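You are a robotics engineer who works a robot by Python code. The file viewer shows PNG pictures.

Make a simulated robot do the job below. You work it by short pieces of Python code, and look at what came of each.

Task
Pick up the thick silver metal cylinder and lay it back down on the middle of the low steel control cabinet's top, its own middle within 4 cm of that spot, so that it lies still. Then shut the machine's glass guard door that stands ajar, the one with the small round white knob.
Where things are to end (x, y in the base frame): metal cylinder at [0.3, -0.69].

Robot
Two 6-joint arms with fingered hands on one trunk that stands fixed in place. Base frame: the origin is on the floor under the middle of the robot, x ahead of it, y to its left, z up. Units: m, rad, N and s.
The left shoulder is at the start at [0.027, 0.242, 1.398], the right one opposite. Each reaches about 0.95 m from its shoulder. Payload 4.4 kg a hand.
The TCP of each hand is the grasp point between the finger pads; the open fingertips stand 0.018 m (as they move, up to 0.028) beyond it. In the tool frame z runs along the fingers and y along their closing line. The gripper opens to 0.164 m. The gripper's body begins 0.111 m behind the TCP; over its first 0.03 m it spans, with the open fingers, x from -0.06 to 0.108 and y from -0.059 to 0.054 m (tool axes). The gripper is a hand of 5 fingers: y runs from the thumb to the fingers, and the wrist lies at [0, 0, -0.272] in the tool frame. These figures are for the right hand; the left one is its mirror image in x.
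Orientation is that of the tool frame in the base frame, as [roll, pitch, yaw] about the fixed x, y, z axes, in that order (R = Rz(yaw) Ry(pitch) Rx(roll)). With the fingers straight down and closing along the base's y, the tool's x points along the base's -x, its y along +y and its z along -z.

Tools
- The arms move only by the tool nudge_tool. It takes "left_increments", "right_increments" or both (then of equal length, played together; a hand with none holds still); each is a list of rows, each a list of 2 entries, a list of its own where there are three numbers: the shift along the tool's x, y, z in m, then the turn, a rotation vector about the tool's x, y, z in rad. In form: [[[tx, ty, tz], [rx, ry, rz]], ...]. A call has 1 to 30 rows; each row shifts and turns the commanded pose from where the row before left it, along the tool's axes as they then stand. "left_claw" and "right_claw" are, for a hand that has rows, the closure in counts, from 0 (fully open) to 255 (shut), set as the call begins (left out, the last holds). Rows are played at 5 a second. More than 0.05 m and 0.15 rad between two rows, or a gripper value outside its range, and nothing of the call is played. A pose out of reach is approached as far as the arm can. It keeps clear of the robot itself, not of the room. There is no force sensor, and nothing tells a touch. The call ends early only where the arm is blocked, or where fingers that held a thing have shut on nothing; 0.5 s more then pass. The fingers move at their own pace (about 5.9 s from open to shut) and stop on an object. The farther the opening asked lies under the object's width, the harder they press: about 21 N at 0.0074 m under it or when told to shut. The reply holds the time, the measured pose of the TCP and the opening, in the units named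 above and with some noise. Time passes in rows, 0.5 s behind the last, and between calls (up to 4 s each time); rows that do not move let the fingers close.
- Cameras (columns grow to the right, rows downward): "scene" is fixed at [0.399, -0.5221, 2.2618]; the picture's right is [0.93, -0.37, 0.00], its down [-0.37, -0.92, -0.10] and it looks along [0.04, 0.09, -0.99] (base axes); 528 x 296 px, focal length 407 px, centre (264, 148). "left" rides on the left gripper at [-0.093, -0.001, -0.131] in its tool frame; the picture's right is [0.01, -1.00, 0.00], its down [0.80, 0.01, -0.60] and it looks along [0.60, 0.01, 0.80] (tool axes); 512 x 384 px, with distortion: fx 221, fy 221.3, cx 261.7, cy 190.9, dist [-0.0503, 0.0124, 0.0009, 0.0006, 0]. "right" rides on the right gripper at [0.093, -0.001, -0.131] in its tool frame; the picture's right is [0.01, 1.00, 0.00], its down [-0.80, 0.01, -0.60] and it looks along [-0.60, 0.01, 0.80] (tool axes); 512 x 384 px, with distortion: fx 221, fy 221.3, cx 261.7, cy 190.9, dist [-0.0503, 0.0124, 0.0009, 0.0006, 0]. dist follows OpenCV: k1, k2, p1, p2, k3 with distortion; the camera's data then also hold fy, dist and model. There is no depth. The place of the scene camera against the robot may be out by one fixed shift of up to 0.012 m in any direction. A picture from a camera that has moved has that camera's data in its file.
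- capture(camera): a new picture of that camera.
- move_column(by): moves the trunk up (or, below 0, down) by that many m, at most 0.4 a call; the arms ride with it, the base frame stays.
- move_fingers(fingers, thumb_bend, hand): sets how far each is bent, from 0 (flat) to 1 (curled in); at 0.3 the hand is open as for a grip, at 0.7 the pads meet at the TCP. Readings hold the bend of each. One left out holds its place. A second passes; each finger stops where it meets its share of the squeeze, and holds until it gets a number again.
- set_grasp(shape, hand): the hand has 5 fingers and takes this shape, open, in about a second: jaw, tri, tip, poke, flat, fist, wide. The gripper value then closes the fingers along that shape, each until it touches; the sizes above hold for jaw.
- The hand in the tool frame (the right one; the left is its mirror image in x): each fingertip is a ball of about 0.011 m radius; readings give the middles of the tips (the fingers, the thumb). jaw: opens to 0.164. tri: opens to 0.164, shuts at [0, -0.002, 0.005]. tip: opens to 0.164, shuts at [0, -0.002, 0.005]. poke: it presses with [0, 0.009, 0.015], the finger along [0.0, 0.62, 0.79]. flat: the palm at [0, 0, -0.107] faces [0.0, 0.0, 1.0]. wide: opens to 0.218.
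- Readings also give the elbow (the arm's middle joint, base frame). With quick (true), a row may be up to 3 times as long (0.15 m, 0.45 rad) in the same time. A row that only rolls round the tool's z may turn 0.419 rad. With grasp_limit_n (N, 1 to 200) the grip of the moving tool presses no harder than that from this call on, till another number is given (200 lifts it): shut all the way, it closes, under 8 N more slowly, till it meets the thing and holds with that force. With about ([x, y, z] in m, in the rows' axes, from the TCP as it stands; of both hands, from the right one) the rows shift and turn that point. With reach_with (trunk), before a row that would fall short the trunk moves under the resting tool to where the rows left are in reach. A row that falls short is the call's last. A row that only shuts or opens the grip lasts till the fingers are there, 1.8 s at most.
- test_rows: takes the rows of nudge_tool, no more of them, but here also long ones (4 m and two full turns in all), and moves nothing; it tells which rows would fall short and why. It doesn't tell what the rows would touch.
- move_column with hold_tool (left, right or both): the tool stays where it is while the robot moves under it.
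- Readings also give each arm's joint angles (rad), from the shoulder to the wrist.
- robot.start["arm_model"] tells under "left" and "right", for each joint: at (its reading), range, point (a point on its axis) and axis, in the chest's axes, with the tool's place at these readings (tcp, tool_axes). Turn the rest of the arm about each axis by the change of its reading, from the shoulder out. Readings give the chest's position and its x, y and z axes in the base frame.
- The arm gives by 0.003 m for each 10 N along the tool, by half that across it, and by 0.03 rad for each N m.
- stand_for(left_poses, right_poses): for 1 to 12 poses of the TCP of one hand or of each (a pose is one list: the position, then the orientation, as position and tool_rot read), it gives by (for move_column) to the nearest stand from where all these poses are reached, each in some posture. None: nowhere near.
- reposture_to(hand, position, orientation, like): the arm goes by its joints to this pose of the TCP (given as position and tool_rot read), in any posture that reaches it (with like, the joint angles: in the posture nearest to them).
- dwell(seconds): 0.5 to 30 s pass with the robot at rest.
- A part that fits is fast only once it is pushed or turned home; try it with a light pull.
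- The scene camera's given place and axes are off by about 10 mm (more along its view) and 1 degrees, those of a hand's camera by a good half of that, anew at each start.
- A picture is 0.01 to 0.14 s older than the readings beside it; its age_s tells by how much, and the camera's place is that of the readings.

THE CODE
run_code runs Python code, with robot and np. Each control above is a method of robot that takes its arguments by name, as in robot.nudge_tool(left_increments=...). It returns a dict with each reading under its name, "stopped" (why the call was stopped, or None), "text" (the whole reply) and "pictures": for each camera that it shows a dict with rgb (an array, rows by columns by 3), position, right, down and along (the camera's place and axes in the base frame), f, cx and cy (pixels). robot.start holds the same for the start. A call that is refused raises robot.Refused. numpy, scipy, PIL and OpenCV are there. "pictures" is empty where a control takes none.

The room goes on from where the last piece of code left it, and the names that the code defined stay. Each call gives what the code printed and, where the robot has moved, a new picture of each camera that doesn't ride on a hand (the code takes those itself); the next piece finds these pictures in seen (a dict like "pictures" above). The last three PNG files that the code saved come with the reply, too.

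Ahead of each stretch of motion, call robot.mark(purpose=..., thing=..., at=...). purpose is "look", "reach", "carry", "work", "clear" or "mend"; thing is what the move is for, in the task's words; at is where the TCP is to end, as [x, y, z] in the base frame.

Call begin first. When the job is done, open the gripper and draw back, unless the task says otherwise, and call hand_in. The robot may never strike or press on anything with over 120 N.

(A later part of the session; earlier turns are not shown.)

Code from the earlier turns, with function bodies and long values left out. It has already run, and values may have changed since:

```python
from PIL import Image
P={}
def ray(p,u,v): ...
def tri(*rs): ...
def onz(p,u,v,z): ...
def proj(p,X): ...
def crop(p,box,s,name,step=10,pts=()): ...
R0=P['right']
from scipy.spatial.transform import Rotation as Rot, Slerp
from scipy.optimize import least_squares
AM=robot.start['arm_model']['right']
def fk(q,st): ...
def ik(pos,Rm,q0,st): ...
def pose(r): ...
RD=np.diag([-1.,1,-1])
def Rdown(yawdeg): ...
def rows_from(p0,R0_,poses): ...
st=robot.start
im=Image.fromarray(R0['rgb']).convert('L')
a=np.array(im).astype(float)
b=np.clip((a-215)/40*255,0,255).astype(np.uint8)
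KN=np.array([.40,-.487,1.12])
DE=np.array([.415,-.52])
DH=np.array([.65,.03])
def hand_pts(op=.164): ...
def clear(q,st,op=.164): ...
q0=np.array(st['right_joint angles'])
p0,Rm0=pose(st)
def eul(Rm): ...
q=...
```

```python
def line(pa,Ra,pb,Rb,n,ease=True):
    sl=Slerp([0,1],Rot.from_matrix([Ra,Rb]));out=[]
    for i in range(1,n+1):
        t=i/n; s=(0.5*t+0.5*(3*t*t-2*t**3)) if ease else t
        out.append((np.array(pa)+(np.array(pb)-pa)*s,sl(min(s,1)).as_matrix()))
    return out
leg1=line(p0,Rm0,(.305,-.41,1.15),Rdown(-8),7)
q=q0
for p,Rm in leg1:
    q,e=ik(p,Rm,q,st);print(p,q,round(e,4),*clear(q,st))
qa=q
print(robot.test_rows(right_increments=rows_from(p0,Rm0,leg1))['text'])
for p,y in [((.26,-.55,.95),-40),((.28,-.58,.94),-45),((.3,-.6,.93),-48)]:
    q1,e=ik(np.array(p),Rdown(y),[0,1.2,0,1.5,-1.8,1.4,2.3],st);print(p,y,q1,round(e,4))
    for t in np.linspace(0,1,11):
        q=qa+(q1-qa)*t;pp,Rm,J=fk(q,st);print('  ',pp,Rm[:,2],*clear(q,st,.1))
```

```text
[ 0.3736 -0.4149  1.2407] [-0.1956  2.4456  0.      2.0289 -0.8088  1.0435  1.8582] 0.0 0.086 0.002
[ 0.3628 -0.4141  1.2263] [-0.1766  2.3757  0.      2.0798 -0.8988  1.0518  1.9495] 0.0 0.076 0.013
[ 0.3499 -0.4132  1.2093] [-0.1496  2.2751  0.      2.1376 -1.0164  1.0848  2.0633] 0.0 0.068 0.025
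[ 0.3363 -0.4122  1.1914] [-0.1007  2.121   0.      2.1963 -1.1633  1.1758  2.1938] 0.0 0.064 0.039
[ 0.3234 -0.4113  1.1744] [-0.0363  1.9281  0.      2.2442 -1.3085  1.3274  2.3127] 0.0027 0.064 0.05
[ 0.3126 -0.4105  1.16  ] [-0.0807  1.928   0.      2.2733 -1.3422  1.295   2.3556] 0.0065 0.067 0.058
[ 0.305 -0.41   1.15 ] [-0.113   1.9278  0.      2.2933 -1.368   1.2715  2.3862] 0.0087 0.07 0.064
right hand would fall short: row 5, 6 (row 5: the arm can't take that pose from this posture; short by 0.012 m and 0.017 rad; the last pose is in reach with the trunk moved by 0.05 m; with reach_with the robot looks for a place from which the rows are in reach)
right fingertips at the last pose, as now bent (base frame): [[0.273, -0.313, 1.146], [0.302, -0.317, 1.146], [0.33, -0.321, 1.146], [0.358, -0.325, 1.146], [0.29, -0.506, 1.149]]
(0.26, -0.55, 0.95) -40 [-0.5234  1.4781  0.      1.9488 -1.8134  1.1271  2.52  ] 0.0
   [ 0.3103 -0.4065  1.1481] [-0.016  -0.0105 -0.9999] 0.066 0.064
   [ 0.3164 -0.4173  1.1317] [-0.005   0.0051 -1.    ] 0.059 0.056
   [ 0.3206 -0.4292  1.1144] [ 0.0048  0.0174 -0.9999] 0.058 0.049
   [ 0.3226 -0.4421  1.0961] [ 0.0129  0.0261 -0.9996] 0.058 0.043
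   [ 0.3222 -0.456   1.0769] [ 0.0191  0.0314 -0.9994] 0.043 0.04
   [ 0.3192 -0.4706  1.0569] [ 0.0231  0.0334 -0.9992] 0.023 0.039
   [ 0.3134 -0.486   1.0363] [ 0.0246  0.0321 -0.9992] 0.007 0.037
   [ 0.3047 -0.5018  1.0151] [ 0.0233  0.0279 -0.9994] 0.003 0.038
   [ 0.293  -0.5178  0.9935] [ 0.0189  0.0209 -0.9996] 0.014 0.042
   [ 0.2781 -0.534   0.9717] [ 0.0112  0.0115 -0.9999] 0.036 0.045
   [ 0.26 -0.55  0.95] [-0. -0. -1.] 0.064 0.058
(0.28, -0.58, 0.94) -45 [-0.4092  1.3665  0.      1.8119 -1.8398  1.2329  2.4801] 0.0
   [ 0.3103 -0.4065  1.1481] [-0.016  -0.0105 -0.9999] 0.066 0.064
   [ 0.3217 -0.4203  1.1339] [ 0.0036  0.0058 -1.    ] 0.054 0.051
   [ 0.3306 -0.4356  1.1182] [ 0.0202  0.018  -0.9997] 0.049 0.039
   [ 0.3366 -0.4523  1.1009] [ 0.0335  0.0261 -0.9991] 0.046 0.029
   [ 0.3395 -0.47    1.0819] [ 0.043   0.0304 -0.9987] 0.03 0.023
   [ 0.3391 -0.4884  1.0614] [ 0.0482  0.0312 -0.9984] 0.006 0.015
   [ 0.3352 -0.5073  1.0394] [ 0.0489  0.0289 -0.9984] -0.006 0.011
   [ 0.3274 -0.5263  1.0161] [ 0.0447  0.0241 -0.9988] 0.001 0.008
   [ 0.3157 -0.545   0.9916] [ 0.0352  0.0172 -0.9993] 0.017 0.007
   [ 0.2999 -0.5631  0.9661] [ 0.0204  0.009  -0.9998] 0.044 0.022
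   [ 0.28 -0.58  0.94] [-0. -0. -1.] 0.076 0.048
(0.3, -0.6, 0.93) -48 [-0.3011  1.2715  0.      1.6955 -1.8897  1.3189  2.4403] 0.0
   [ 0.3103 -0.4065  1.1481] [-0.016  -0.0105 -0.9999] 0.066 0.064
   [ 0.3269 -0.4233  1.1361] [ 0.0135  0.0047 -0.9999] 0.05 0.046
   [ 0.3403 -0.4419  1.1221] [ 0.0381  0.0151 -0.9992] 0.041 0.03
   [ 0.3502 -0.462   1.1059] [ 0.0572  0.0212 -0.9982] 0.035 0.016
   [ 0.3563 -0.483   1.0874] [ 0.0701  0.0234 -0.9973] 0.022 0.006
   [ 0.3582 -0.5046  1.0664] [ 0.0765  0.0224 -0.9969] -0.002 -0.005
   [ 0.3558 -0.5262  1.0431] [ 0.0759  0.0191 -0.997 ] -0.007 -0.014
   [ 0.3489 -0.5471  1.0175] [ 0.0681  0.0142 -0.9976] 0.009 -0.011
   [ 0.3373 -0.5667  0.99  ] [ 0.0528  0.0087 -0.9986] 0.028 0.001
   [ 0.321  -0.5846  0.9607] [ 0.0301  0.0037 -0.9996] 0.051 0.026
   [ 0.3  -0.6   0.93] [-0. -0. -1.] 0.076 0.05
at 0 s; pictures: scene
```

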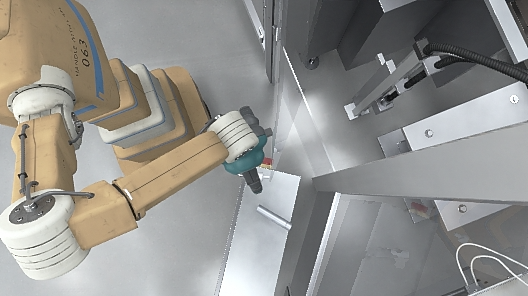

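```python
for A,ya in [((.29,-.385,1.15),-8),((.28,-.385,1.11),-10),((.275,-.39,1.08),-12)]:
    leg1=line(p0,Rm0,A,Rdown(ya),7)
    q=q0
    for p,Rm in leg1:
        q,e=ik(p,Rm,q,st);print(p,q,round(e,4),*clear(q,st))
    qa=q
    print(robot.test_rows(right_increments=rows_from(p0,Rm0,leg1))['text'])
    for p,y in [((.24,-.51,.94),-35),((.25,-.53,.93),-38)]:
        q1,e=ik(np.array(p),Rdown(y),[0,1.2,0,1.5,-1.8,1.4,2.3],st);print('   B',p,y,q1,round(e,4),np.min([clear(qa+(q1-qa)*t,st,.1) for t in np.linspace(0,1,21)],0))
```

```text
[ 0.3722 -0.4124  1.2407] [-0.1904  2.4463  0.      2.0378 -0.8101  1.0419  1.8661] 0.0 0.086 0.005
[ 0.3591 -0.408   1.2263] [-0.1649  2.3776  0.      2.1012 -0.9019  1.0483  1.9693] 0.0 0.077 0.019
[ 0.3437 -0.4029  1.2093] [-0.1322  2.2788  0.      2.1734 -1.0208  1.0791  2.0979] 0.0 0.07 0.035
[ 0.3275 -0.3975  1.1914] [-0.0831  2.1304  0.      2.2469 -1.1649  1.1647  2.2433] 0.0 0.069 0.052
[ 0.3121 -0.3924  1.1744] [-0.015   1.9278  0.      2.3108 -1.3123  1.3251  2.3823] 0.0021 0.073 0.068
[ 0.299 -0.388  1.16 ] [-0.0568  1.9274  0.      2.354  -1.3511  1.2921  2.4406] 0.0052 0.079 0.08
[ 0.29  -0.385  1.15 ] [-0.088   1.9272  0.      2.3839 -1.3815  1.2683  2.4822] 0.0069 0.086 0.089
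right hand would fall short: row 5, 6, 7 (row 5: the arm can't take that pose from this posture; short by 0.013 m and 0.017 rad; the last pose is in reach with the trunk moved by 0.05 m; with reach_with the robot looks for a place from which the rows are in reach)
right fingertips at the last pose, as now bent (base frame): [[0.258, -0.288, 1.146], [0.287, -0.292, 1.146], [0.315, -0.296, 1.146], [0.343, -0.3, 1.146], [0.275, -0.481, 1.149]]
   B (0.24, -0.51, 0.94) -35 [-0.5583  1.4216  0.      2.0754 -1.928   1.1558  2.5522] 0.0 [0.019 0.066]
   B (0.25, -0.53, 0.93) -38 [-0.5085  1.3593  0.      1.9907 -1.9303  1.1973  2.5166] 0.0 [0.004 0.051]
[ 0.3712 -0.4124  1.2368] [-0.196   2.4417  0.      2.0446 -0.8198  1.0336  1.8762] 0.0 0.083 0.006
[ 0.3567 -0.408   1.2167] [-0.1816  2.3673  0.      2.1163 -0.9264  1.0285  1.9938] 0.0 0.069 0.021
[ 0.3396 -0.4029  1.1929] [-0.1685  2.266   0.      2.1956 -1.0624  1.0436  2.1367] 0.0 0.061 0.039
[ 0.3216 -0.3975  1.1678] [-0.1554  2.1342  0.      2.2728 -1.216   1.0959  2.2865] 0.0 0.062 0.058
[ 0.3045 -0.3924  1.144 ] [-0.1158  1.9275  0.      2.3408 -1.3875  1.2425  2.4286] 0.0005 0.073 0.076
[ 0.29   -0.388   1.1239] [-0.1835  1.9272  0.      2.3856 -1.4508  1.1912  2.4969] 0.0018 0.087 0.091
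[ 0.28  -0.385  1.11 ] [-0.2341  1.927   0.      2.415  -1.5005  1.1546  2.5456] 0.0019 0.098 0.102
right hand would fall short: row 6 (row 6: the arm can't take that pose from this posture; short by 0.026 m and 0.017 rad; the last pose is in reach with the trunk moved by 0.05 m; with reach_with the robot looks for a place from which the rows are in reach)
right fingertips at the last pose, as now bent (base frame): [[0.252, -0.287, 1.106], [0.28, -0.292, 1.106], [0.308, -0.297, 1.106], [0.336, -0.302, 1.106], [0.261, -0.48, 1.109]]
   B (0.24, -0.51, 0.94) -35 [-0.5583  1.4216  0.      2.0754 -1.928   1.1558  2.5522] 0.0 [0.026 0.076]
   B (0.25, -0.53, 0.93) -38 [-0.5085  1.3593  0.      1.9907 -1.9303  1.1973  2.5166] 0.0 [0.011 0.059]
[ 0.3707 -0.4129  1.2338] [-0.2011  2.4379  0.      2.0481 -0.827   1.0279  1.8834] 0.0 0.08 0.006
[ 0.3555 -0.4093  1.2094] [-0.1968  2.3593  0.      2.1231 -0.9446  1.0142  2.0105] 0.0 0.064 0.022
[ 0.3375 -0.405   1.1805] [-0.202   2.2592  0.      2.2039 -1.0913  1.015   2.1611] 0.0 0.055 0.04
[ 0.3187 -0.4004  1.1502] [-0.2245  2.1537  0.      2.2788 -1.2454  1.028   2.3094] 0.0 0.06 0.06
[ 0.3007 -0.3961  1.1213] [-0.28    2.0891  0.      2.3385 -1.3737  1.0126  2.4292] 0.0 0.078 0.079
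[ 0.2855 -0.3925  1.0969] [-0.3782  2.1187  0.      2.3782 -1.4538  0.9156  2.5171] 0.0 0.09 0.095
[ 0.275 -0.39   1.08 ] [-0.4689  2.1807  0.      2.3997 -1.5069  0.807   2.5864] 0.0 0.087 0.106
every row is in reach
right fingertips at the last pose, as now bent (base frame): [[0.25, -0.291, 1.075], [0.279, -0.297, 1.075], [0.306, -0.303, 1.075], [0.334, -0.309, 1.075], [0.253, -0.485, 1.079]]
   B (0.24, -0.51, 0.94) -35 [-0.5583  1.4216  0.      2.0754 -1.928   1.1558  2.5522] 0.0 [0.029 0.078]
   B (0.25, -0.53, 0.93) -38 [-0.5085  1.3593  0.      1.9907 -1.9303  1.1973  2.5166] 0.0 [0.015 0.061]
at 0 s; pictures: scene
```

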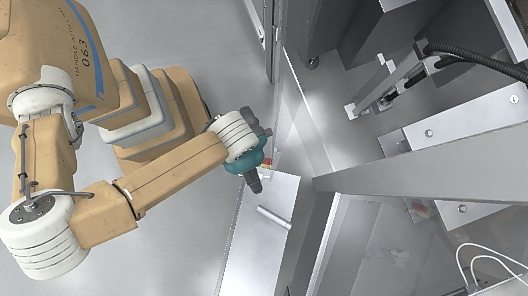

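```python
robot.mark(purpose='reach',thing='thick silver metal cylinder',at=[.39,-.63,.79])
leg1=line(p0,Rm0,(.275,-.39,1.08),Rdown(-12),9)
r=robot.nudge_tool(right_increments=rows_from(p0,Rm0,leg1),right_claw=125)
def show(r):
    print('t',r['t'],r['stopped']);print({k:r[k] for k in r if k.startswith('right') or k.startswith('chest')})
show(r);st=r
def snap(name,s=2):
    c=robot.capture(camera='right');p=c['pictures']['right'];P[name]=p;p['st']={k:c[k] for k in c if k not in('pictures','text')}
    im=Image.fromarray(p['rgb']);im.resize((im.width*s,im.height*s),Image.LANCZOS).save(name+'.png');return p
def snaps(name):
    p=robot.capture(camera='scene')['pictures']['scene'];P[name]=p;return p
R1=snap('r1');S1=snaps('s1');crop(S1,(200,100,340,296),6,'a.png')
print(R1['st'])
```

```text
t 2.5 None
{'right_position': [0.2767, -0.39, 1.0798], 'right_tool_rot': [3.141, -0.001, 2.934], 'right_opening': 0.0815, 'right_shape': 'jaw', 'right_bend': [0.5, 0.5], 'right_fingertips': [[0.0427, 0.0522, 0.007], [0.0137, 0.0516, 0.0068], [-0.0137, 0.0518, 0.0068], [-0.0432, 0.0523, 0.0067], [-0.001, -0.055, 0.003]], 'right_joint angles': [-0.424, 2.1, 0.0, 2.41, -1.536, 0.894, 2.59], 'right_elbow': [0.074, -0.5508, 1.5568], "right joints allow a turn about the tool's z of": [0.349, -5.585], 'chest position': [0.0062, -0.0005, 1.3951], 'chest axes': [[1.0, 0.0, -0.0048], [0.0, 1.0, 0.0003], [0.0048, -0.0003, 1.0]]}
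{'stopped': None, 'taken': ''}
at 2 s; pictures: scene, r1.png, a.png
```

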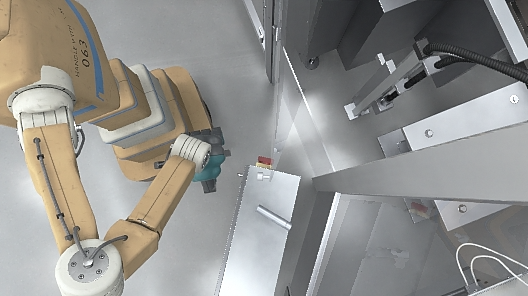

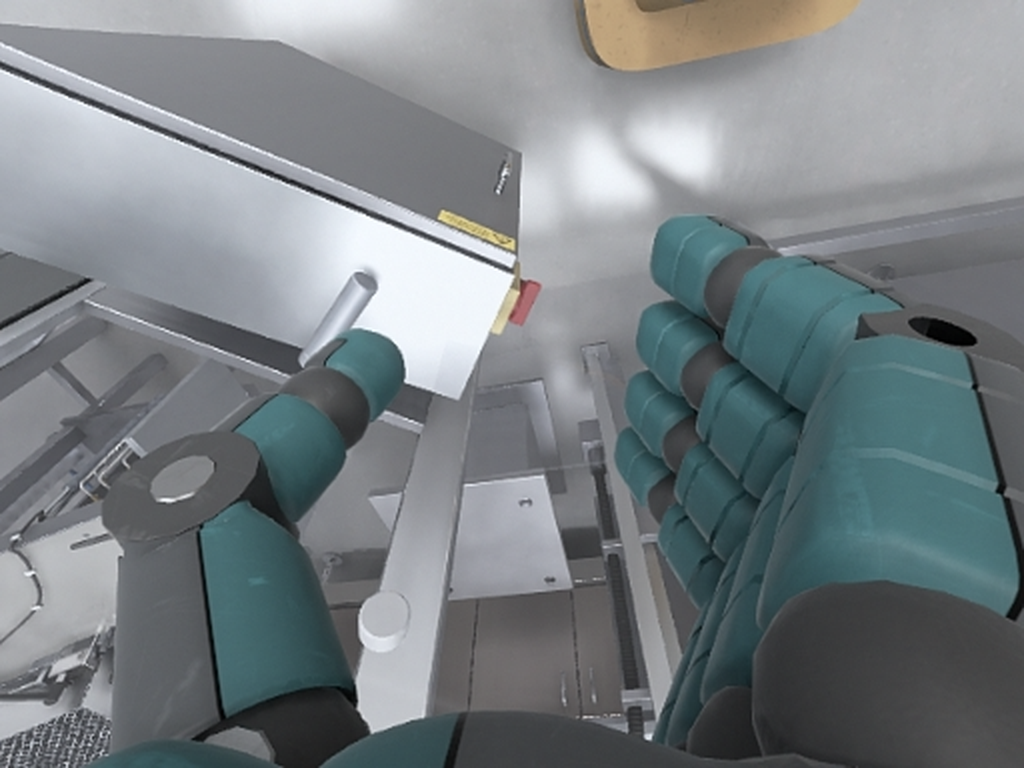

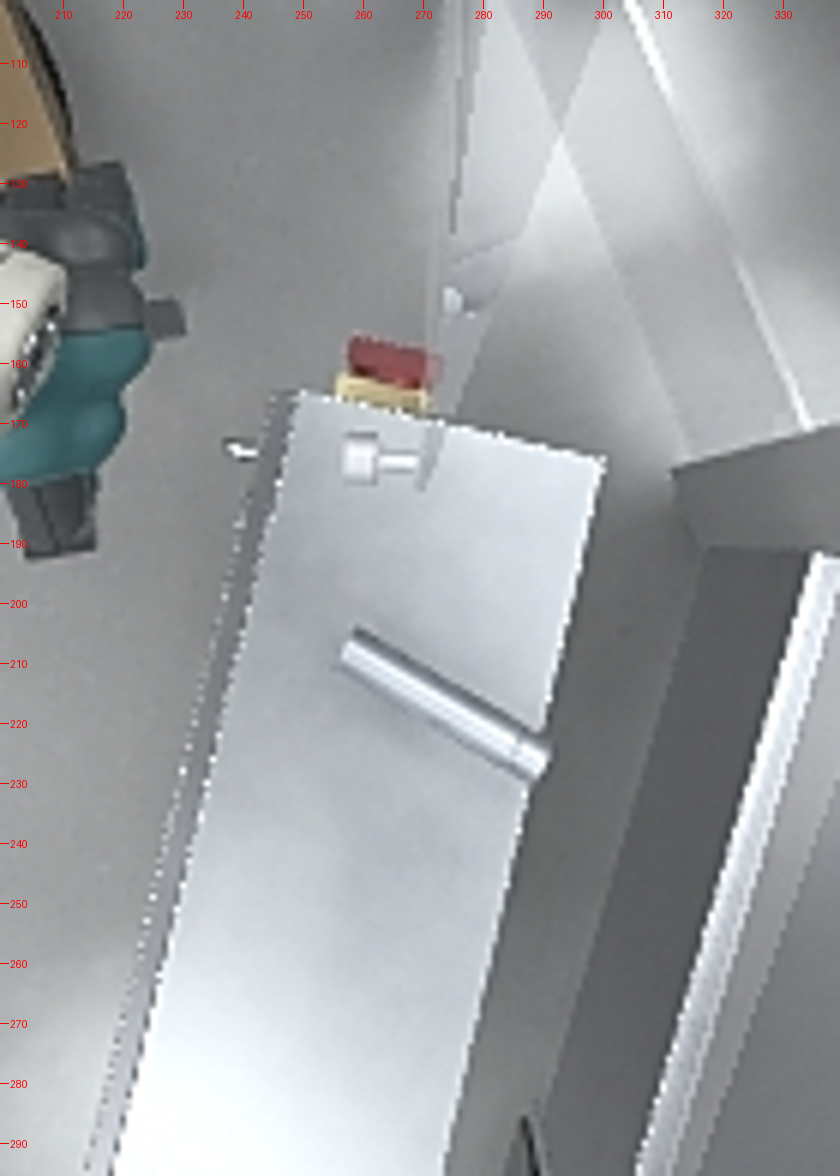

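```python
crop(R1,(135,110,285,220),7,'a.png');crop(R1,(150,210,330,350),6,'b.png')
for n,a,b in [('cylA',(195.5,55),(182.5,141)),('corner',(222,128),(229.5,199.5)),('corner2',(259.5,69.5),(256.5,137)),('knobface',(208.8,123.5),(191,307.5)),('screw1',(235.5,213.5),(262.5,251)),('foot',(330.5,138.5),(440.5,136))]:
    print(n,*tri(ray(R0,*a),ray(R1,*b)))
```

```text
cylA [ 0.3382 -0.5729  0.7781] [0.0006377694231260537, 0.0006377694231261782]
corner [ 0.5288 -0.529   0.753 ] [0.00180740149900663, 0.0018074014990065678]
corner2 [ 0.3723 -0.4207  0.7502] [0.0003429947967973013, 0.0003429947967972683]
knobface [ 0.3869 -0.4829  1.1073] [0.0002603763214936117, 0.0002603763214936643]
screw1 [ 1.1694 -0.5605  0.4254] [0.0012407277566516119, 0.0012407277566512112]
foot [ 0.3135 -0.3152  1.1311] [0.07904589763524586, 0.07904589763524575]
at 2 s; pictures: a.png, b.png
```

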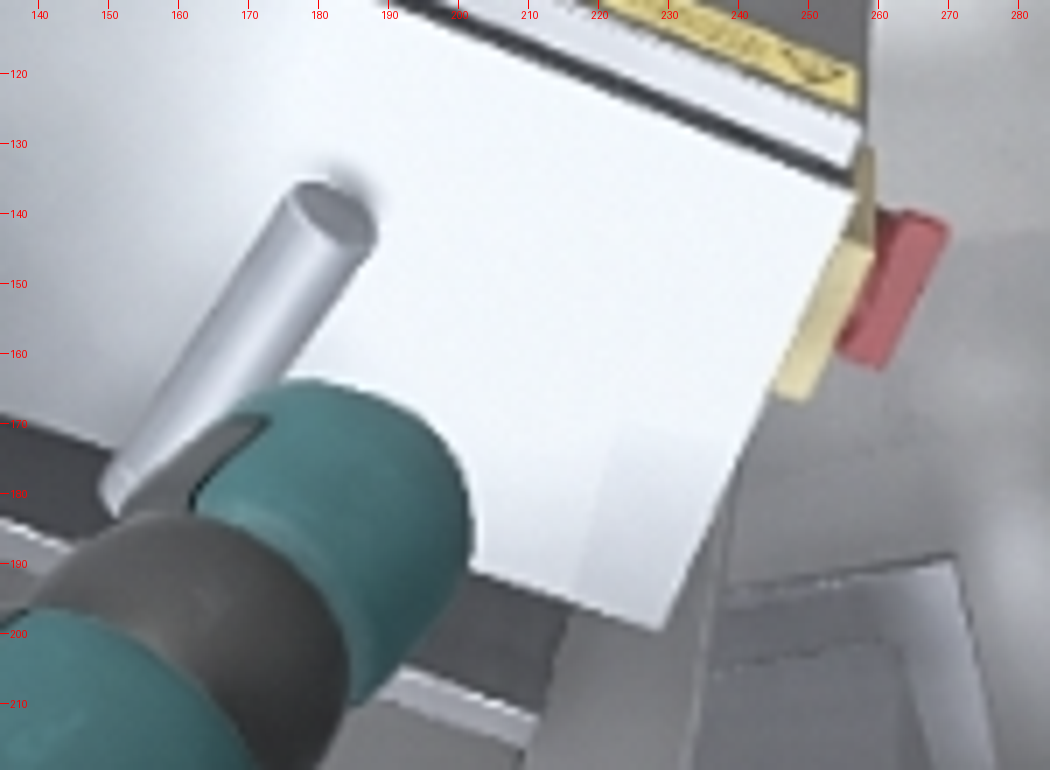

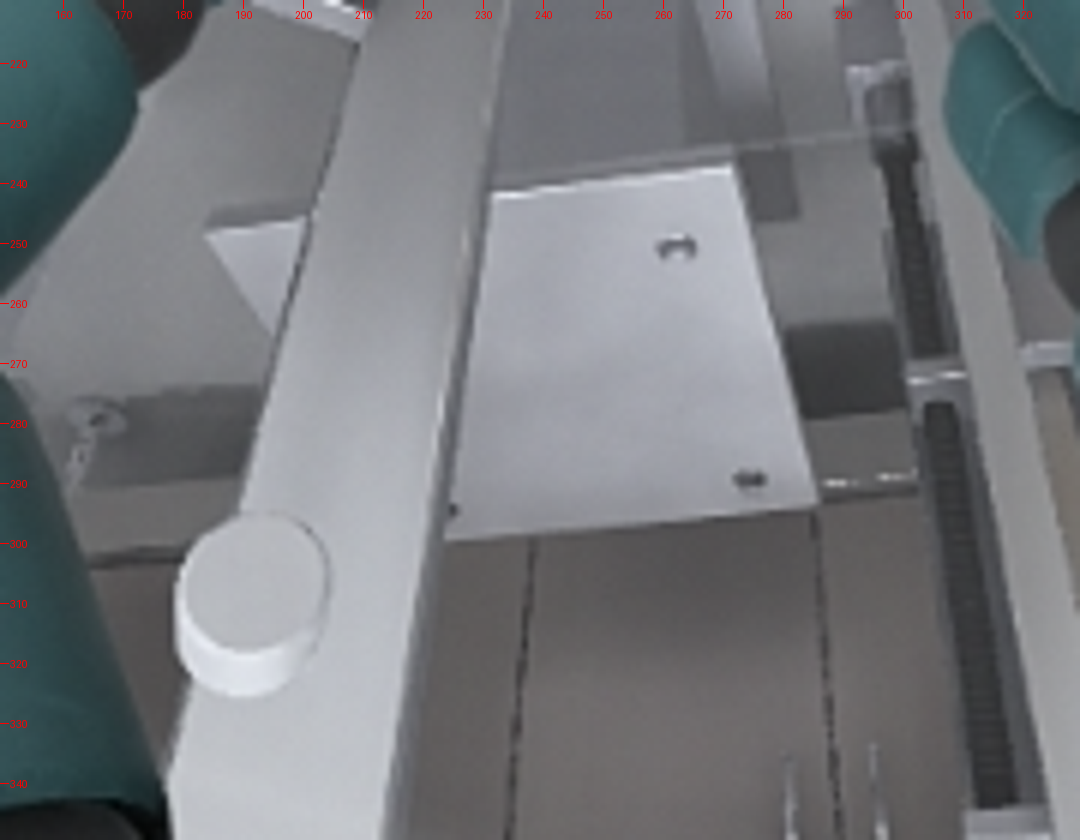

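```python
o,d=ray(R1,222,169.5)
for x in (.41,.415,.42,.425): print(o+d*(x-o[0])/d[0])
print('scene offs',onz(S1,300,176,.751),onz(S1,249.5,164.7,.751),onz(S1,256.5,175.5,1.107),onz(S1,269.3,176.5,1.107),onz(S1,269.7,181,.85),onz(S1,269.7,181,1.1))
print(onz(S1,257.7,206.7,.765),onz(S1,289.7,226.3,.765))
print(onz(R0,195.5,55,.765),onz(R0,159.5,92.5,.765),onz(R1,182.2,140.5,.765))
KN=np.array([.396,-.486,1.107]);DE=np.array([.415,-.512])
qa=np.array(st['right_joint angles'])
for p,y in [((.24,-.51,.92),-35),((.24,-.54,.91),-38),((.245,-.56,.90),-42),((.25,-.58,.89),-45)]:
    q1,e=ik(np.array(p),Rdown(y),[0,1.2,0,1.5,-1.8,1.4,2.3],st);print('   B',p,y,q1,round(e,4),np.min([clear(qa+(q1-qa)*t,st,.1) for t in np.linspace(0,1,21)],0))
```

```text
[ 0.41   -0.5038  0.8004]
[ 0.415  -0.5068  0.7914]
[ 0.42   -0.5097  0.7824]
[ 0.425  -0.5126  0.7733]
scene offs [ 0.5412 -0.5258  0.751 ] [ 0.3827 -0.4173  0.751 ] [ 0.3937 -0.4779  1.107 ] [ 0.4264 -0.494   1.107 ] [ 0.428  -0.5027  0.85  ] [ 0.4228 -0.5061  1.1   ]
[ 0.3543 -0.572   0.765 ] [ 0.4361 -0.6805  0.765 ]
[ 0.3389 -0.5769  0.765 ] [ 0.4258 -0.6869  0.765 ] [ 0.3421 -0.5787  0.765 ]
   B (0.24, -0.51, 0.92) -35 [-0.5152  1.2919  0.      2.0423 -2.0068  1.2386  2.5019] 0.0 [0.022 0.071]
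   B (0.24, -0.54, 0.91) -38 [-0.5209  1.3007  0.      1.9481 -1.9688  1.1918  2.4628] 0.0 [0.013 0.057]
   B (0.245, -0.56, 0.9) -42 [-0.4892  1.2663  0.      1.8673 -1.9642  1.2008  2.4549] 0.0 [0.006 0.039]
   B (0.25, -0.58, 0.89) -45 [-0.4533  1.2322  0.      1.7831 -1.9622  1.2107  2.4296] 0.0 [0.003 0.02 ]
at 2 s; pictures: none, as the robot has not moved
```

```python
DE=np.array([.418,-.509])
B=(.23,-.535,.91)
q1,e=ik(np.array(B),Rdown(-40),[0,1.2,0,1.5,-1.8,1.4,2.3],st);print(q1,e,np.min([clear(qa+(q1-qa)*t,st,.1) for t in np.linspace(0,1,21)],0))
robot.mark(purpose='reach',thing='thick silver metal cylinder',at=[.383,-.632,.772])
r=robot.reposture_to(hand='right',position=list(B),orientation=eul(Rdown(-40)),like=q1.tolist())
show(r);st=r
R2=snap('r2')
```

```text
[-0.5616  1.3243  0.      1.9782 -1.9702  1.1573  2.5235] 1.9658825958154408e-13 [0.019 0.067]
t 5.4 None
{'right_position': [0.23, -0.5344, 0.9081], 'right_tool_rot': [-3.139, -0.001, 2.445], 'right_opening': 0.0828, 'right_shape': 'jaw', 'right_bend': [0.5, 0.5], 'right_fingertips': [[0.0434, 0.0533, 0.0069], [0.0138, 0.0534, 0.0064], [-0.0143, 0.0531, 0.0064], [-0.0426, 0.0529, 0.0068], [-0.0006, -0.0562, 0.0032]], 'right_joint angles': [-0.565, 1.33, 0.0, 1.984, -1.972, 1.154, 2.532], 'right_elbow': [-0.0617, -0.5811, 1.3274], 'chest position': [0.0036, -0.0015, 1.3952], 'chest axes': [[1.0, 0.0, -0.004], [0.0, 1.0, 0.0009], [0.004, -0.0009, 1.0]]}
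at 5 s; pictures: scene, r2.png
```

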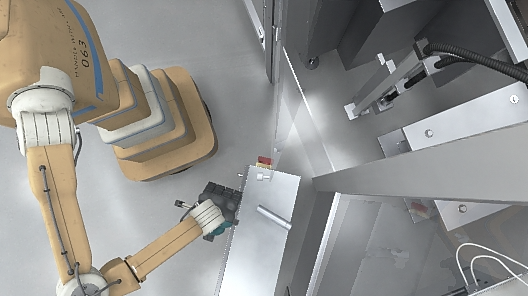

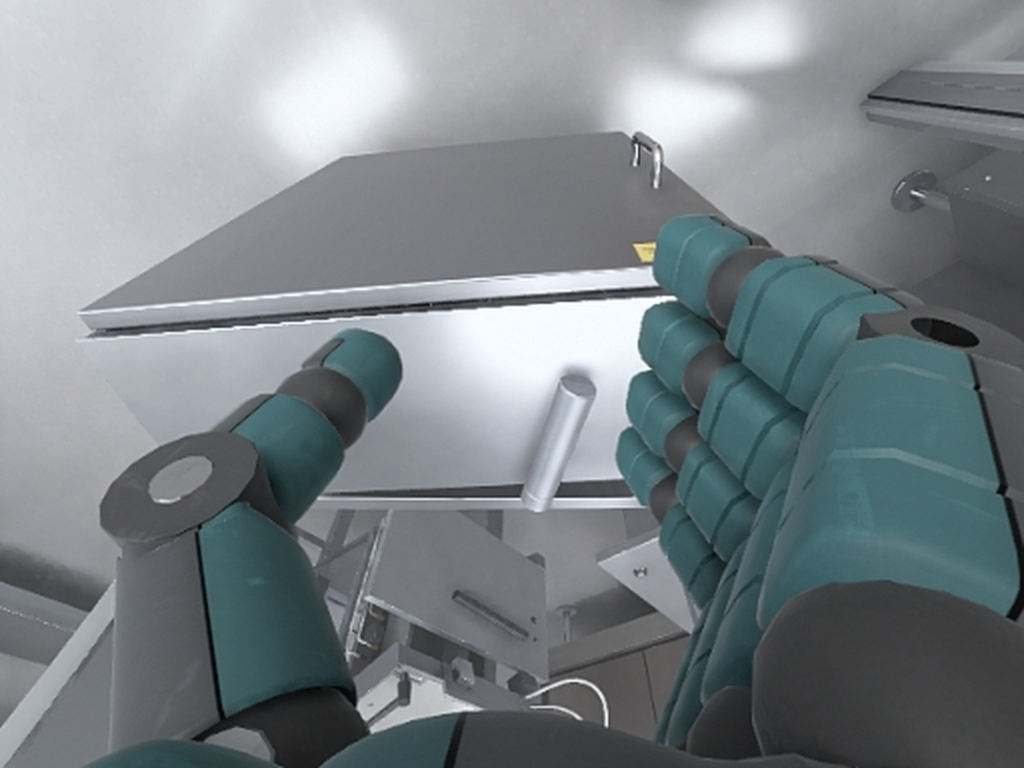

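```python
crop(R2,(235,170,325,270),10,'a.png',5)
crop(R2,(280,40,500,145),5,'b.png')
crop(R2,(270,250,360,330),10,'c.png',5)
```

```text
at 5 s; pictures: a.png, b.png, c.png
```

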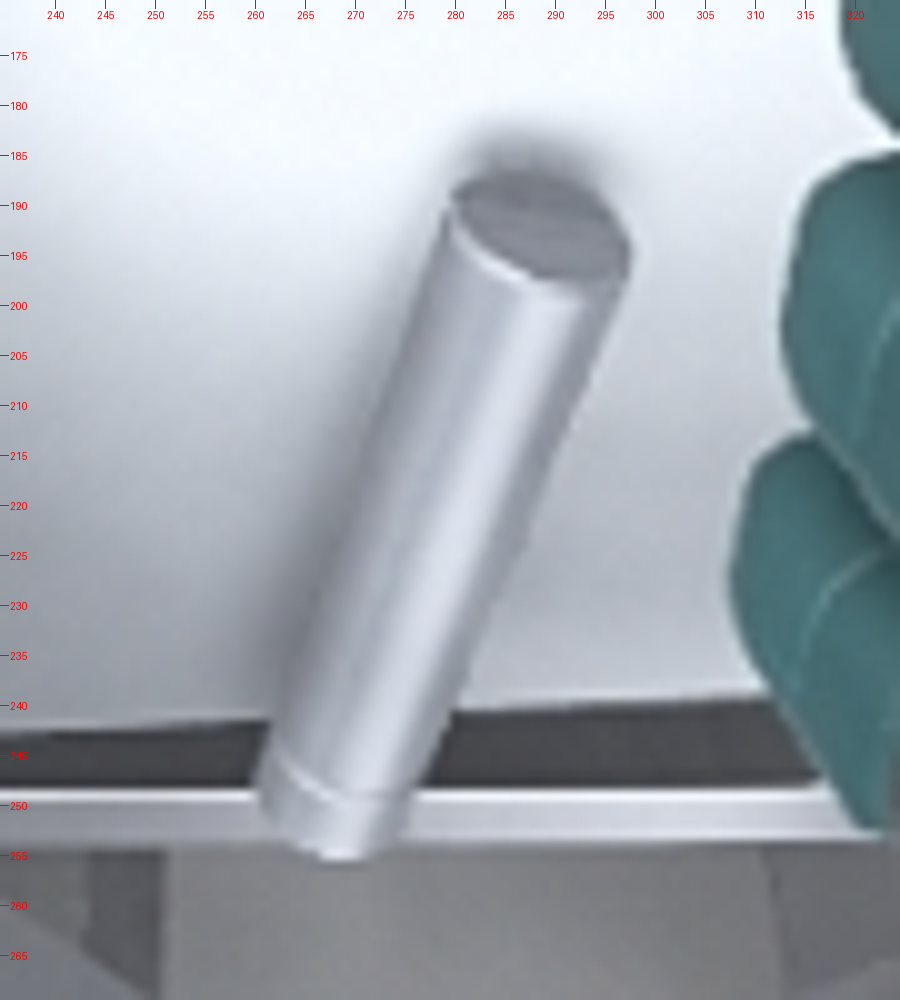

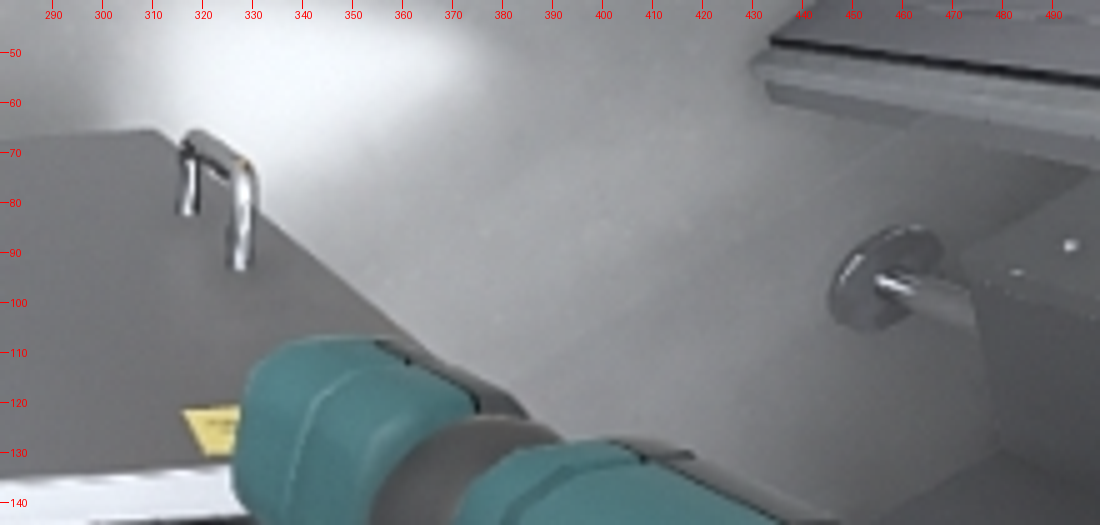

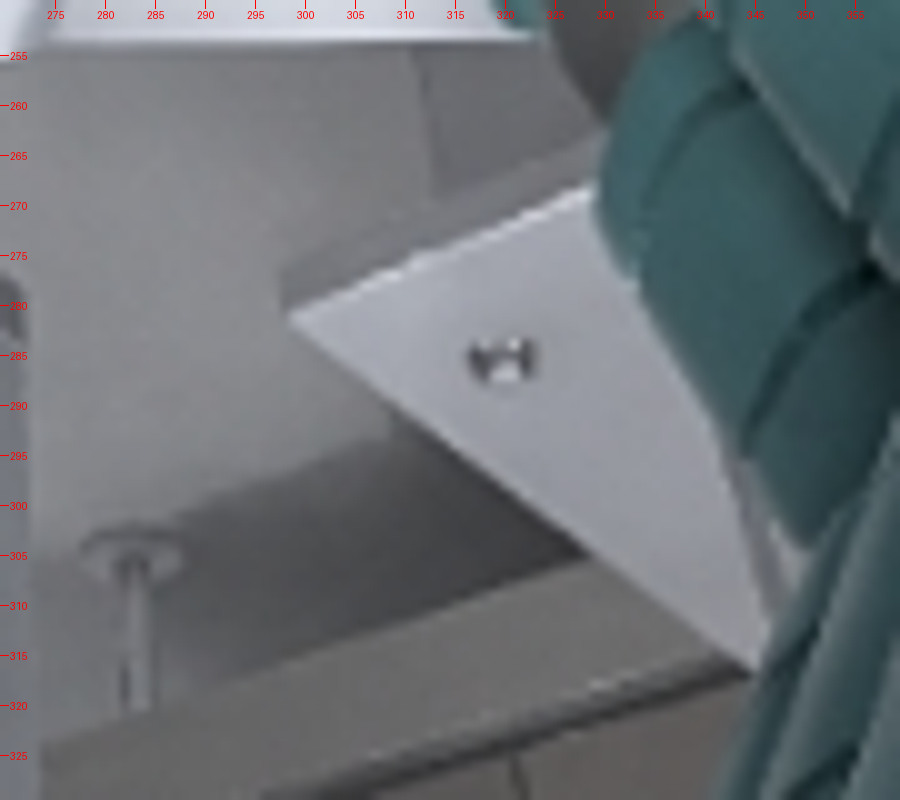

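```python
OBS={
'cylA':{'scene':(257.7,206.7),'right':(195.5,55),'r1':(182.2,140.5),'r2':(288.5,192.4)},
'cylB':{'scene':(289.7,226.3),'right':(159.3,92.7),'r2':(267.8,250)},
'c1':{'scene':(300,176),'right':(222,127.6),'r1':(229.2,199.6)},
'c2':{'scene':(249.5,164.7),'right':(259.5,69.3),'r1':(256.8,136.6)},
'knob':{'scene':(256.5,175.5),'right':(208.8,123.5),'r1':(191.7,306.5)},
'sc1':{'scene':(428.7,133),'right':(235,213),'r1':(262.2,250.7)},
'sc2':{'scene':(514,99),'right':(239,257.5),'r1':(274.3,289.3)},
'sc3':{'scene':(462,208.3),'r2':(319.8,285.5)},
'pl':{'scene':(448,230.5),'right':(159,199),'r1':(183.5,248.7),'r2':(298.3,281.2)},
'pl2':{'scene':(402,127),'right':(246,199),'r1':(271.5,237.3)},
'foot':{'scene':(311.3,61.7),'right':(330.5,138.5),'r2':(456.5,95.2)},
'foot2':{'r1':(165.8,278.8),'r2':(282.7,305.2)},
}
ZP={'foot':(.012,.01),'foot2':(.012,.01)}
def adj(name,x=None):
    x=CAL if x is None else x
    p=dict(P[name]);c=x[:6] if 'dist' not in p else x[6:12]
    M=np.array([p['right'],p['down'],p['along']]).T
    p['position']=p['position']+M@c[:3];M=M@Rot.from_rotvec(c[3:]).as_matrix()
    p['right'],p['down'],p['along']=M.T;return p
def BA():
    global CAL,X
    names=list(OBS);x0=np.r_[np.zeros(12),np.concatenate([tri(*[ray(P[c],*uv) for c,uv in OBS[n].items()])[0] for n in names])]
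    def f(x):
        e=[x[:3]/[.01,.01,.015],x[3:6]/.013,x[6:9]/.004,x[9:12]/.007]
        for i,n in enumerate(names):
            Y=x[12+3*i:15+3*i]
            for c,uv in OBS[n].items(): e.append((proj(adj(c,x),Y)-uv)/.5)
            if n in ZP:e.append([(Y[2]-ZP[n][0])/ZP[n][1]])
        return np.concatenate(e)
    s=least_squares(f,x0);CAL=s.x[:12];sd=np.sqrt(np.diag(np.linalg.inv(s.jac.T@s.jac)))
    print('cal',CAL,'\nsd',sd[:12],'rms',np.sqrt(np.mean(s.fun**2)),np.abs(s.fun).max())
    X={n:s.x[12+3*i:15+3*i] for i,n in enumerate(names)}
    for i,n in enumerate(names):print(n,X[n],sd[12+3*i:15+3*i])
BA()
a=adj('r2');o,d1=ray(a,279.2,189.8);o,d2=ray(a,297.7,195.5);print('diam',np.linalg.norm(d1-d2)*np.linalg.norm(X['cylA']-o))
def tips_overlay(name,st,fn):
    a=adj(name);p,Rm=pose(st);pts=[]
    for t in st['right_fingertips']:
        c=p+Rm@np.array(t);v=c-a['position'];v/=np.linalg.norm(v);e1=np.cross(v,[0,0,1.]);e1/=np.linalg.norm(e1);e2=np.cross(v,e1)
        pts+=[proj(a,c+.011*(np.cos(k)*e1+np.sin(k)*e2)) for k in np.linspace(0,6.28,20)]
    crop(a,(130,90,400,280),4,fn,20,pts)
tips_overlay('r2',st,'a.png')
```

```text
cal [ 0.0111 -0.0029  0.0042 -0.0053 -0.01   -0.006   0.0033  0.0022  0.0021 -0.0104 -0.0028 -0.0052] 
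sd [0.006  0.0058 0.0083 0.0038 0.0042 0.0052 0.0027 0.0029 0.0032 0.0033 0.0039 0.0035] rms 0.5496432123902067 1.5215421398354465
cylA [ 0.3486 -0.5754  0.7727] [0.0025 0.0031 0.0048]
cylB [ 0.4333 -0.682   0.7782] [0.0029 0.0036 0.0046]
c1 [ 0.5357 -0.5282  0.7592] [0.003  0.0032 0.0053]
c2 [ 0.38   -0.4205  0.7516] [0.0024 0.0027 0.0059]
knob [ 0.393  -0.4809  1.1079] [0.002  0.0027 0.0039]
sc1 [ 1.1716 -0.5612  0.4409] [0.0073 0.0056 0.0082]
sc2 [ 1.589  -0.5591  0.444 ] [0.0103 0.0072 0.0091]
sc3 [ 1.1721 -0.9198  0.445 ] [0.0077 0.0066 0.0072]
pl [ 1.0783 -0.9873  0.4384] [0.0072 0.0067 0.0071]
pl2 [ 1.0714 -0.493   0.4383] [0.0066 0.0051 0.0081]
foot [0.8955 0.0457 0.0134] [0.0066 0.0055 0.0083]
foot2 [ 1.9921 -1.71    0.0144] [0.0244 0.0181 0.0098]
diam 0.029416802176417463
at 5 s; pictures: a.png
```

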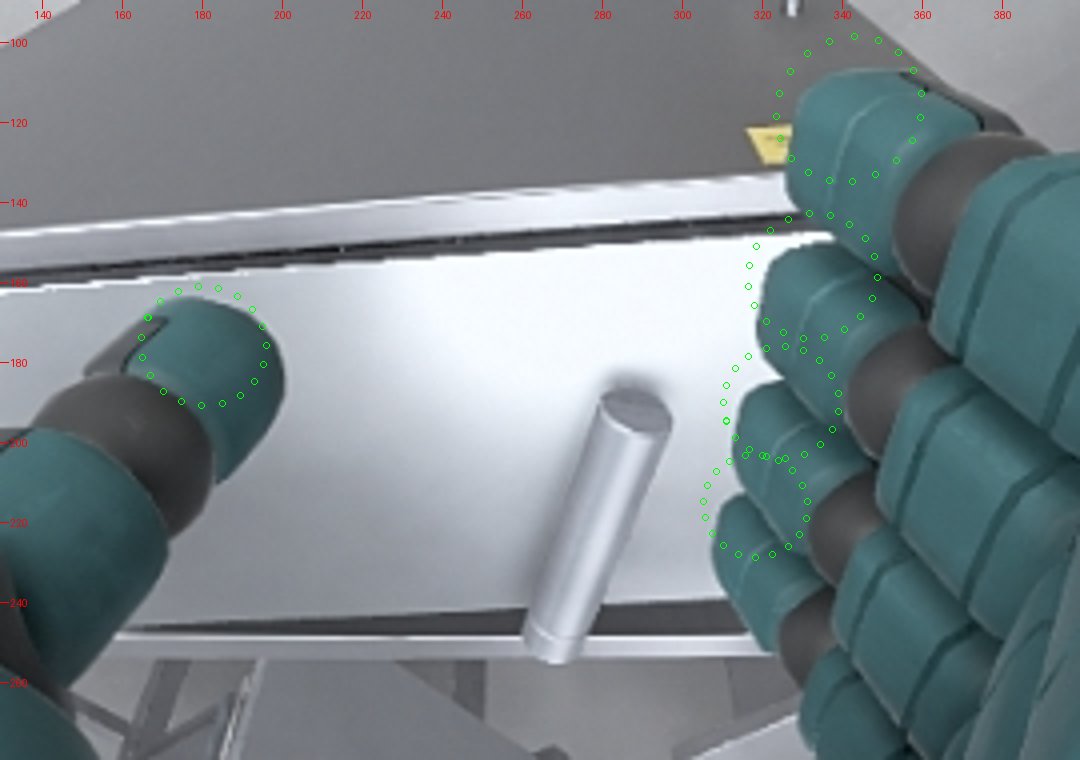

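```python
st2=st
def BA():
    global CAL,X
    names=list(OBS);x0=np.r_[np.zeros(12),np.concatenate([tri(*[ray(P[c],*uv) for c,uv in OBS[n].items()])[0] for n in names])]
    pp,Rm=pose(st2);th=pp+Rm@np.array(st2['right_fingertips'][4])
    def f(x):
        e=[x[:3]/[.01,.01,.015],x[3:6]/.013,x[6:9]/.004,x[9:12]/.007];Y={}
        for i,n in enumerate(names):
            Y[n]=x[12+3*i:15+3*i]
            for c,uv in OBS[n].items(): e.append((proj(adj(c,x),Y[n])-uv)/.6)
            if n in ZP:e.append([(Y[n][2]-ZP[n][0])/ZP[n][1]])
        e.append([(Y['c1'][2]-Y['c2'][2])/.001,(Y['cylA'][2]-Y['cylB'][2])/.001,(Y['cylA'][2]-Y['c1'][2]-.0147)/.002,(Y['sc1'][2]-Y['sc2'][2])/.002,(Y['sc1'][2]-Y['sc3'][2])/.002])
        e.append((proj(adj('r2',x),th)-[183.3,178.5])/[1.5,3])
        return np.concatenate(e)
    s=least_squares(f,x0);CAL=s.x[:12];sd=np.sqrt(np.diag(np.linalg.inv(s.jac.T@s.jac)))
    print('cal',CAL,'\nsd',sd[:12],'rms',np.sqrt(np.mean(s.fun**2)),np.abs(s.fun).max())
    X={n:s.x[12+3*i:15+3*i] for i,n in enumerate(names)}
    for i,n in enumerate(names):print(n,X[n],sd[12+3*i:15+3*i])
BA()
C=(X['cylA']+X['cylB'])/2;d=X['cylB']-X['cylA'];yaw=np.degrees(np.arctan2(d[1],d[0]));print(C,yaw)
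Rg=Rdown(yaw);pre=C+Rg@[0.0,-.008,0];pre[2]=.83
p0,Rm0=pose(st)
def bez(pts,Ra,Rb,n,rs=1.0):
    sl=Slerp([0,1],Rot.from_matrix([Ra,Rb]));out=[]
    for i in range(1,n+1):
        t=i/n; s=0.4*t+0.6*(3*t*t-2*t**3);Q=[np.array(p,float) for p in pts]
        while len(Q)>1:Q=[a+(b-a)*s for a,b in zip(Q,Q[1:])]
        out.append((Q[0],sl(min(s/rs,1)).as_matrix()))
    return out
leg=bez([p0,(.35,-.645,.89),pre],Rm0,Rg,9,.8)
rows=rows_from(p0,Rm0,leg);t=robot.test_rows(right_increments=rows)['text'];print(t)
if 'every row' in t and np.linalg.norm(C-[.387,-.63,.773])<.012:
    r=robot.nudge_tool(right_increments=rows,right_claw=150);show(r);st=r;print(pre)
    R3=snap('r3');S3=snaps('s3');crop(S3,(200,140,340,280),6,'a.png')
```

```text
cal [ 0.0124 -0.0013  0.0031 -0.0055 -0.0117 -0.0053  0.0014  0.0014  0.0025 -0.0086 -0.0028 -0.0035] 
sd [0.0061 0.0055 0.0082 0.004  0.0043 0.0054 0.0015 0.0019 0.0028 0.0033 0.004  0.0035] rms 0.5250323169405424 1.3799417303164083
cylA [ 0.3462 -0.5759  0.7734] [0.0022 0.0023 0.0041]
cylB [ 0.4328 -0.6846  0.774 ] [0.0029 0.0029 0.0041]
c1 [ 0.534  -0.5297  0.7577] [0.003  0.0026 0.0042]
c2 [ 0.3768 -0.4215  0.7575] [0.0021 0.0021 0.0043]
knob [ 0.3919 -0.4827  1.1068] [0.0019 0.0017 0.0031]
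sc1 [ 1.1683 -0.5629  0.4404] [0.007  0.0056 0.0075]
sc2 [ 1.5878 -0.5614  0.4403] [0.0101 0.0073 0.0077]
sc3 [ 1.1713 -0.9222  0.4407] [0.0081 0.0067 0.0074]
pl [ 1.0764 -0.9895  0.4351] [0.0077 0.0068 0.0075]
pl2 [ 1.0696 -0.4948  0.4358] [0.0073 0.0051 0.0089]
foot [0.8924 0.0442 0.015 ] [0.0066 0.0058 0.0086]
foot2 [ 1.9809 -1.7071  0.0139] [0.0243 0.0185 0.0098]
[ 0.3895 -0.6303  0.7737] -51.466258887612604
every row is in reach
right fingertips at the last pose, as now bent (base frame): [[0.398, -0.569, 0.825], [0.416, -0.592, 0.825], [0.433, -0.614, 0.825], [0.451, -0.637, 0.825], [0.339, -0.671, 0.829]]
t 7.7 None
{'right_position': [0.3833, -0.6368, 0.8318], 'right_tool_rot': [-3.141, -0.004, 2.244], 'right_opening': 0.0674, 'right_shape': 'jaw', 'right_bend': [0.53, 0.54], 'right_fingertips': [[0.043, 0.0453, 0.0072], [0.0147, 0.0446, 0.0071], [-0.0137, 0.0454, 0.0071], [-0.043, 0.045, 0.0069], [0.0005, -0.0473, 0.0046]], 'right_joint angles': [0.103, 0.899, 0.0, 1.145, -2.227, 1.401, 2.164], 'right_elbow': [0.0844, -0.5199, 1.1807], "right joints allow a turn about the tool's z of": [0.698, -5.061], 'chest position': [0.0055, -0.0018, 1.3967], 'chest axes': [[1.0, 0.0001, -0.0052], [0.0, 1.0, 0.001], [0.0052, -0.001, 1.0]]}
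[ 0.3832 -0.6353  0.83  ]
at 8 s; pictures: scene, r3.png, a.png
```

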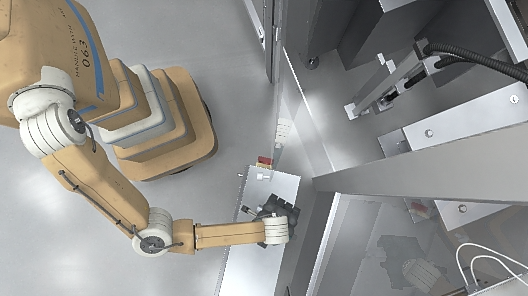

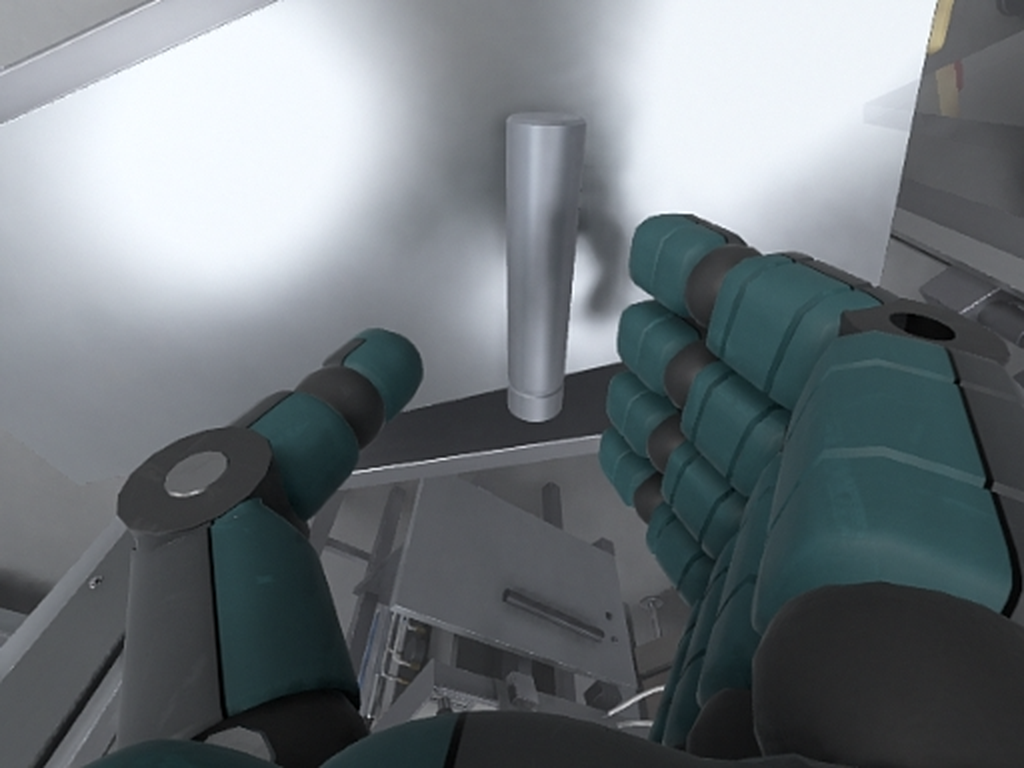

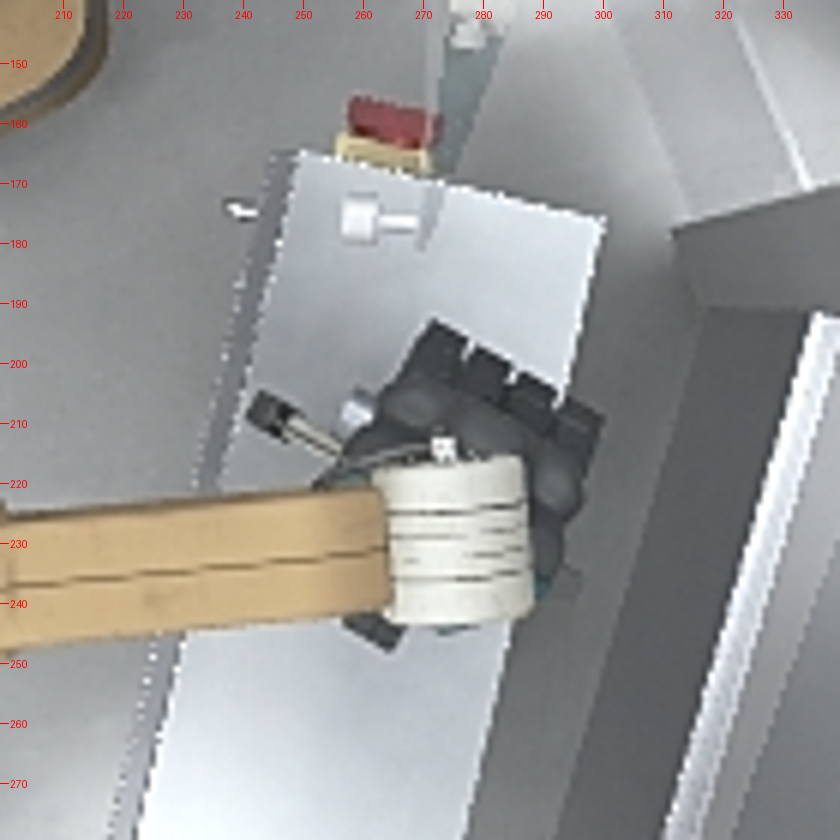

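```python
crop(R3,(240,45,310,85),14,'a.png',5);crop(R3,(235,180,305,220),14,'b.png',5)
OBS['cylA']['r3']=(272.7,59.5);OBS['cylB']['r3']=(267,202);OBS['foot2']['r3']=(325.5,301)
BA()
C=(X['cylA']+X['cylB'])/2;d=X['cylB']-X['cylA'];yaw=np.degrees(np.arctan2(d[1],d[0]));print(C,yaw)
a=adj('r3');o,d1=ray(a,252.7,59.5);o,d2=ray(a,292.7,60);print('diam',np.linalg.norm(d1-d2)*np.linalg.norm(X['cylA']-o))
print('door corner',tri(ray(adj('r1'),222,169.5),ray(a,431,53)))
```

```text
cal [ 0.0131 -0.0004  0.006  -0.0046 -0.0134 -0.0034  0.0019  0.002   0.002  -0.0065 -0.0028 -0.0018] 
sd [0.0059 0.0055 0.0079 0.0039 0.004  0.0038 0.0012 0.0018 0.0027 0.0027 0.0027 0.0023] rms 0.5288586640283941 1.619948452544359
cylA [ 0.3448 -0.5744  0.7754] [0.0011 0.0016 0.0032]
cylB [ 0.4302 -0.6825  0.7759] [0.0015 0.0021 0.0033]
c1 [ 0.5319 -0.5285  0.7596] [0.002  0.0022 0.0036]
c2 [ 0.3754 -0.4205  0.7593] [0.0016 0.0018 0.0036]
knob [ 0.3912 -0.482   1.1073] [0.0016 0.0015 0.003 ]
sc1 [ 1.1642 -0.5622  0.4411] [0.006  0.0043 0.0073]
sc2 [ 1.5821 -0.5613  0.441 ] [0.0087 0.0054 0.0075]
sc3 [ 1.1664 -0.9203  0.4415] [0.0066 0.0055 0.0073]
pl [ 1.0715 -0.9872  0.4363] [0.0059 0.0056 0.0074]
pl2 [ 1.0658 -0.4942  0.4368] [0.0064 0.0039 0.0088]
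foot [0.8897 0.0443 0.0184] [0.0062 0.005  0.008 ]
foot2 [ 1.9705 -1.7005  0.014 ] [0.0221 0.0156 0.0098]
[ 0.3875 -0.6285  0.7757] -51.66401264403721
diam 0.029733273404834032
door corner (array([ 0.4168, -0.5048,  0.801 ]), [0.0007652531845641866, 0.0007652531845644082])
at 8 s; pictures: a.png, b.png
```

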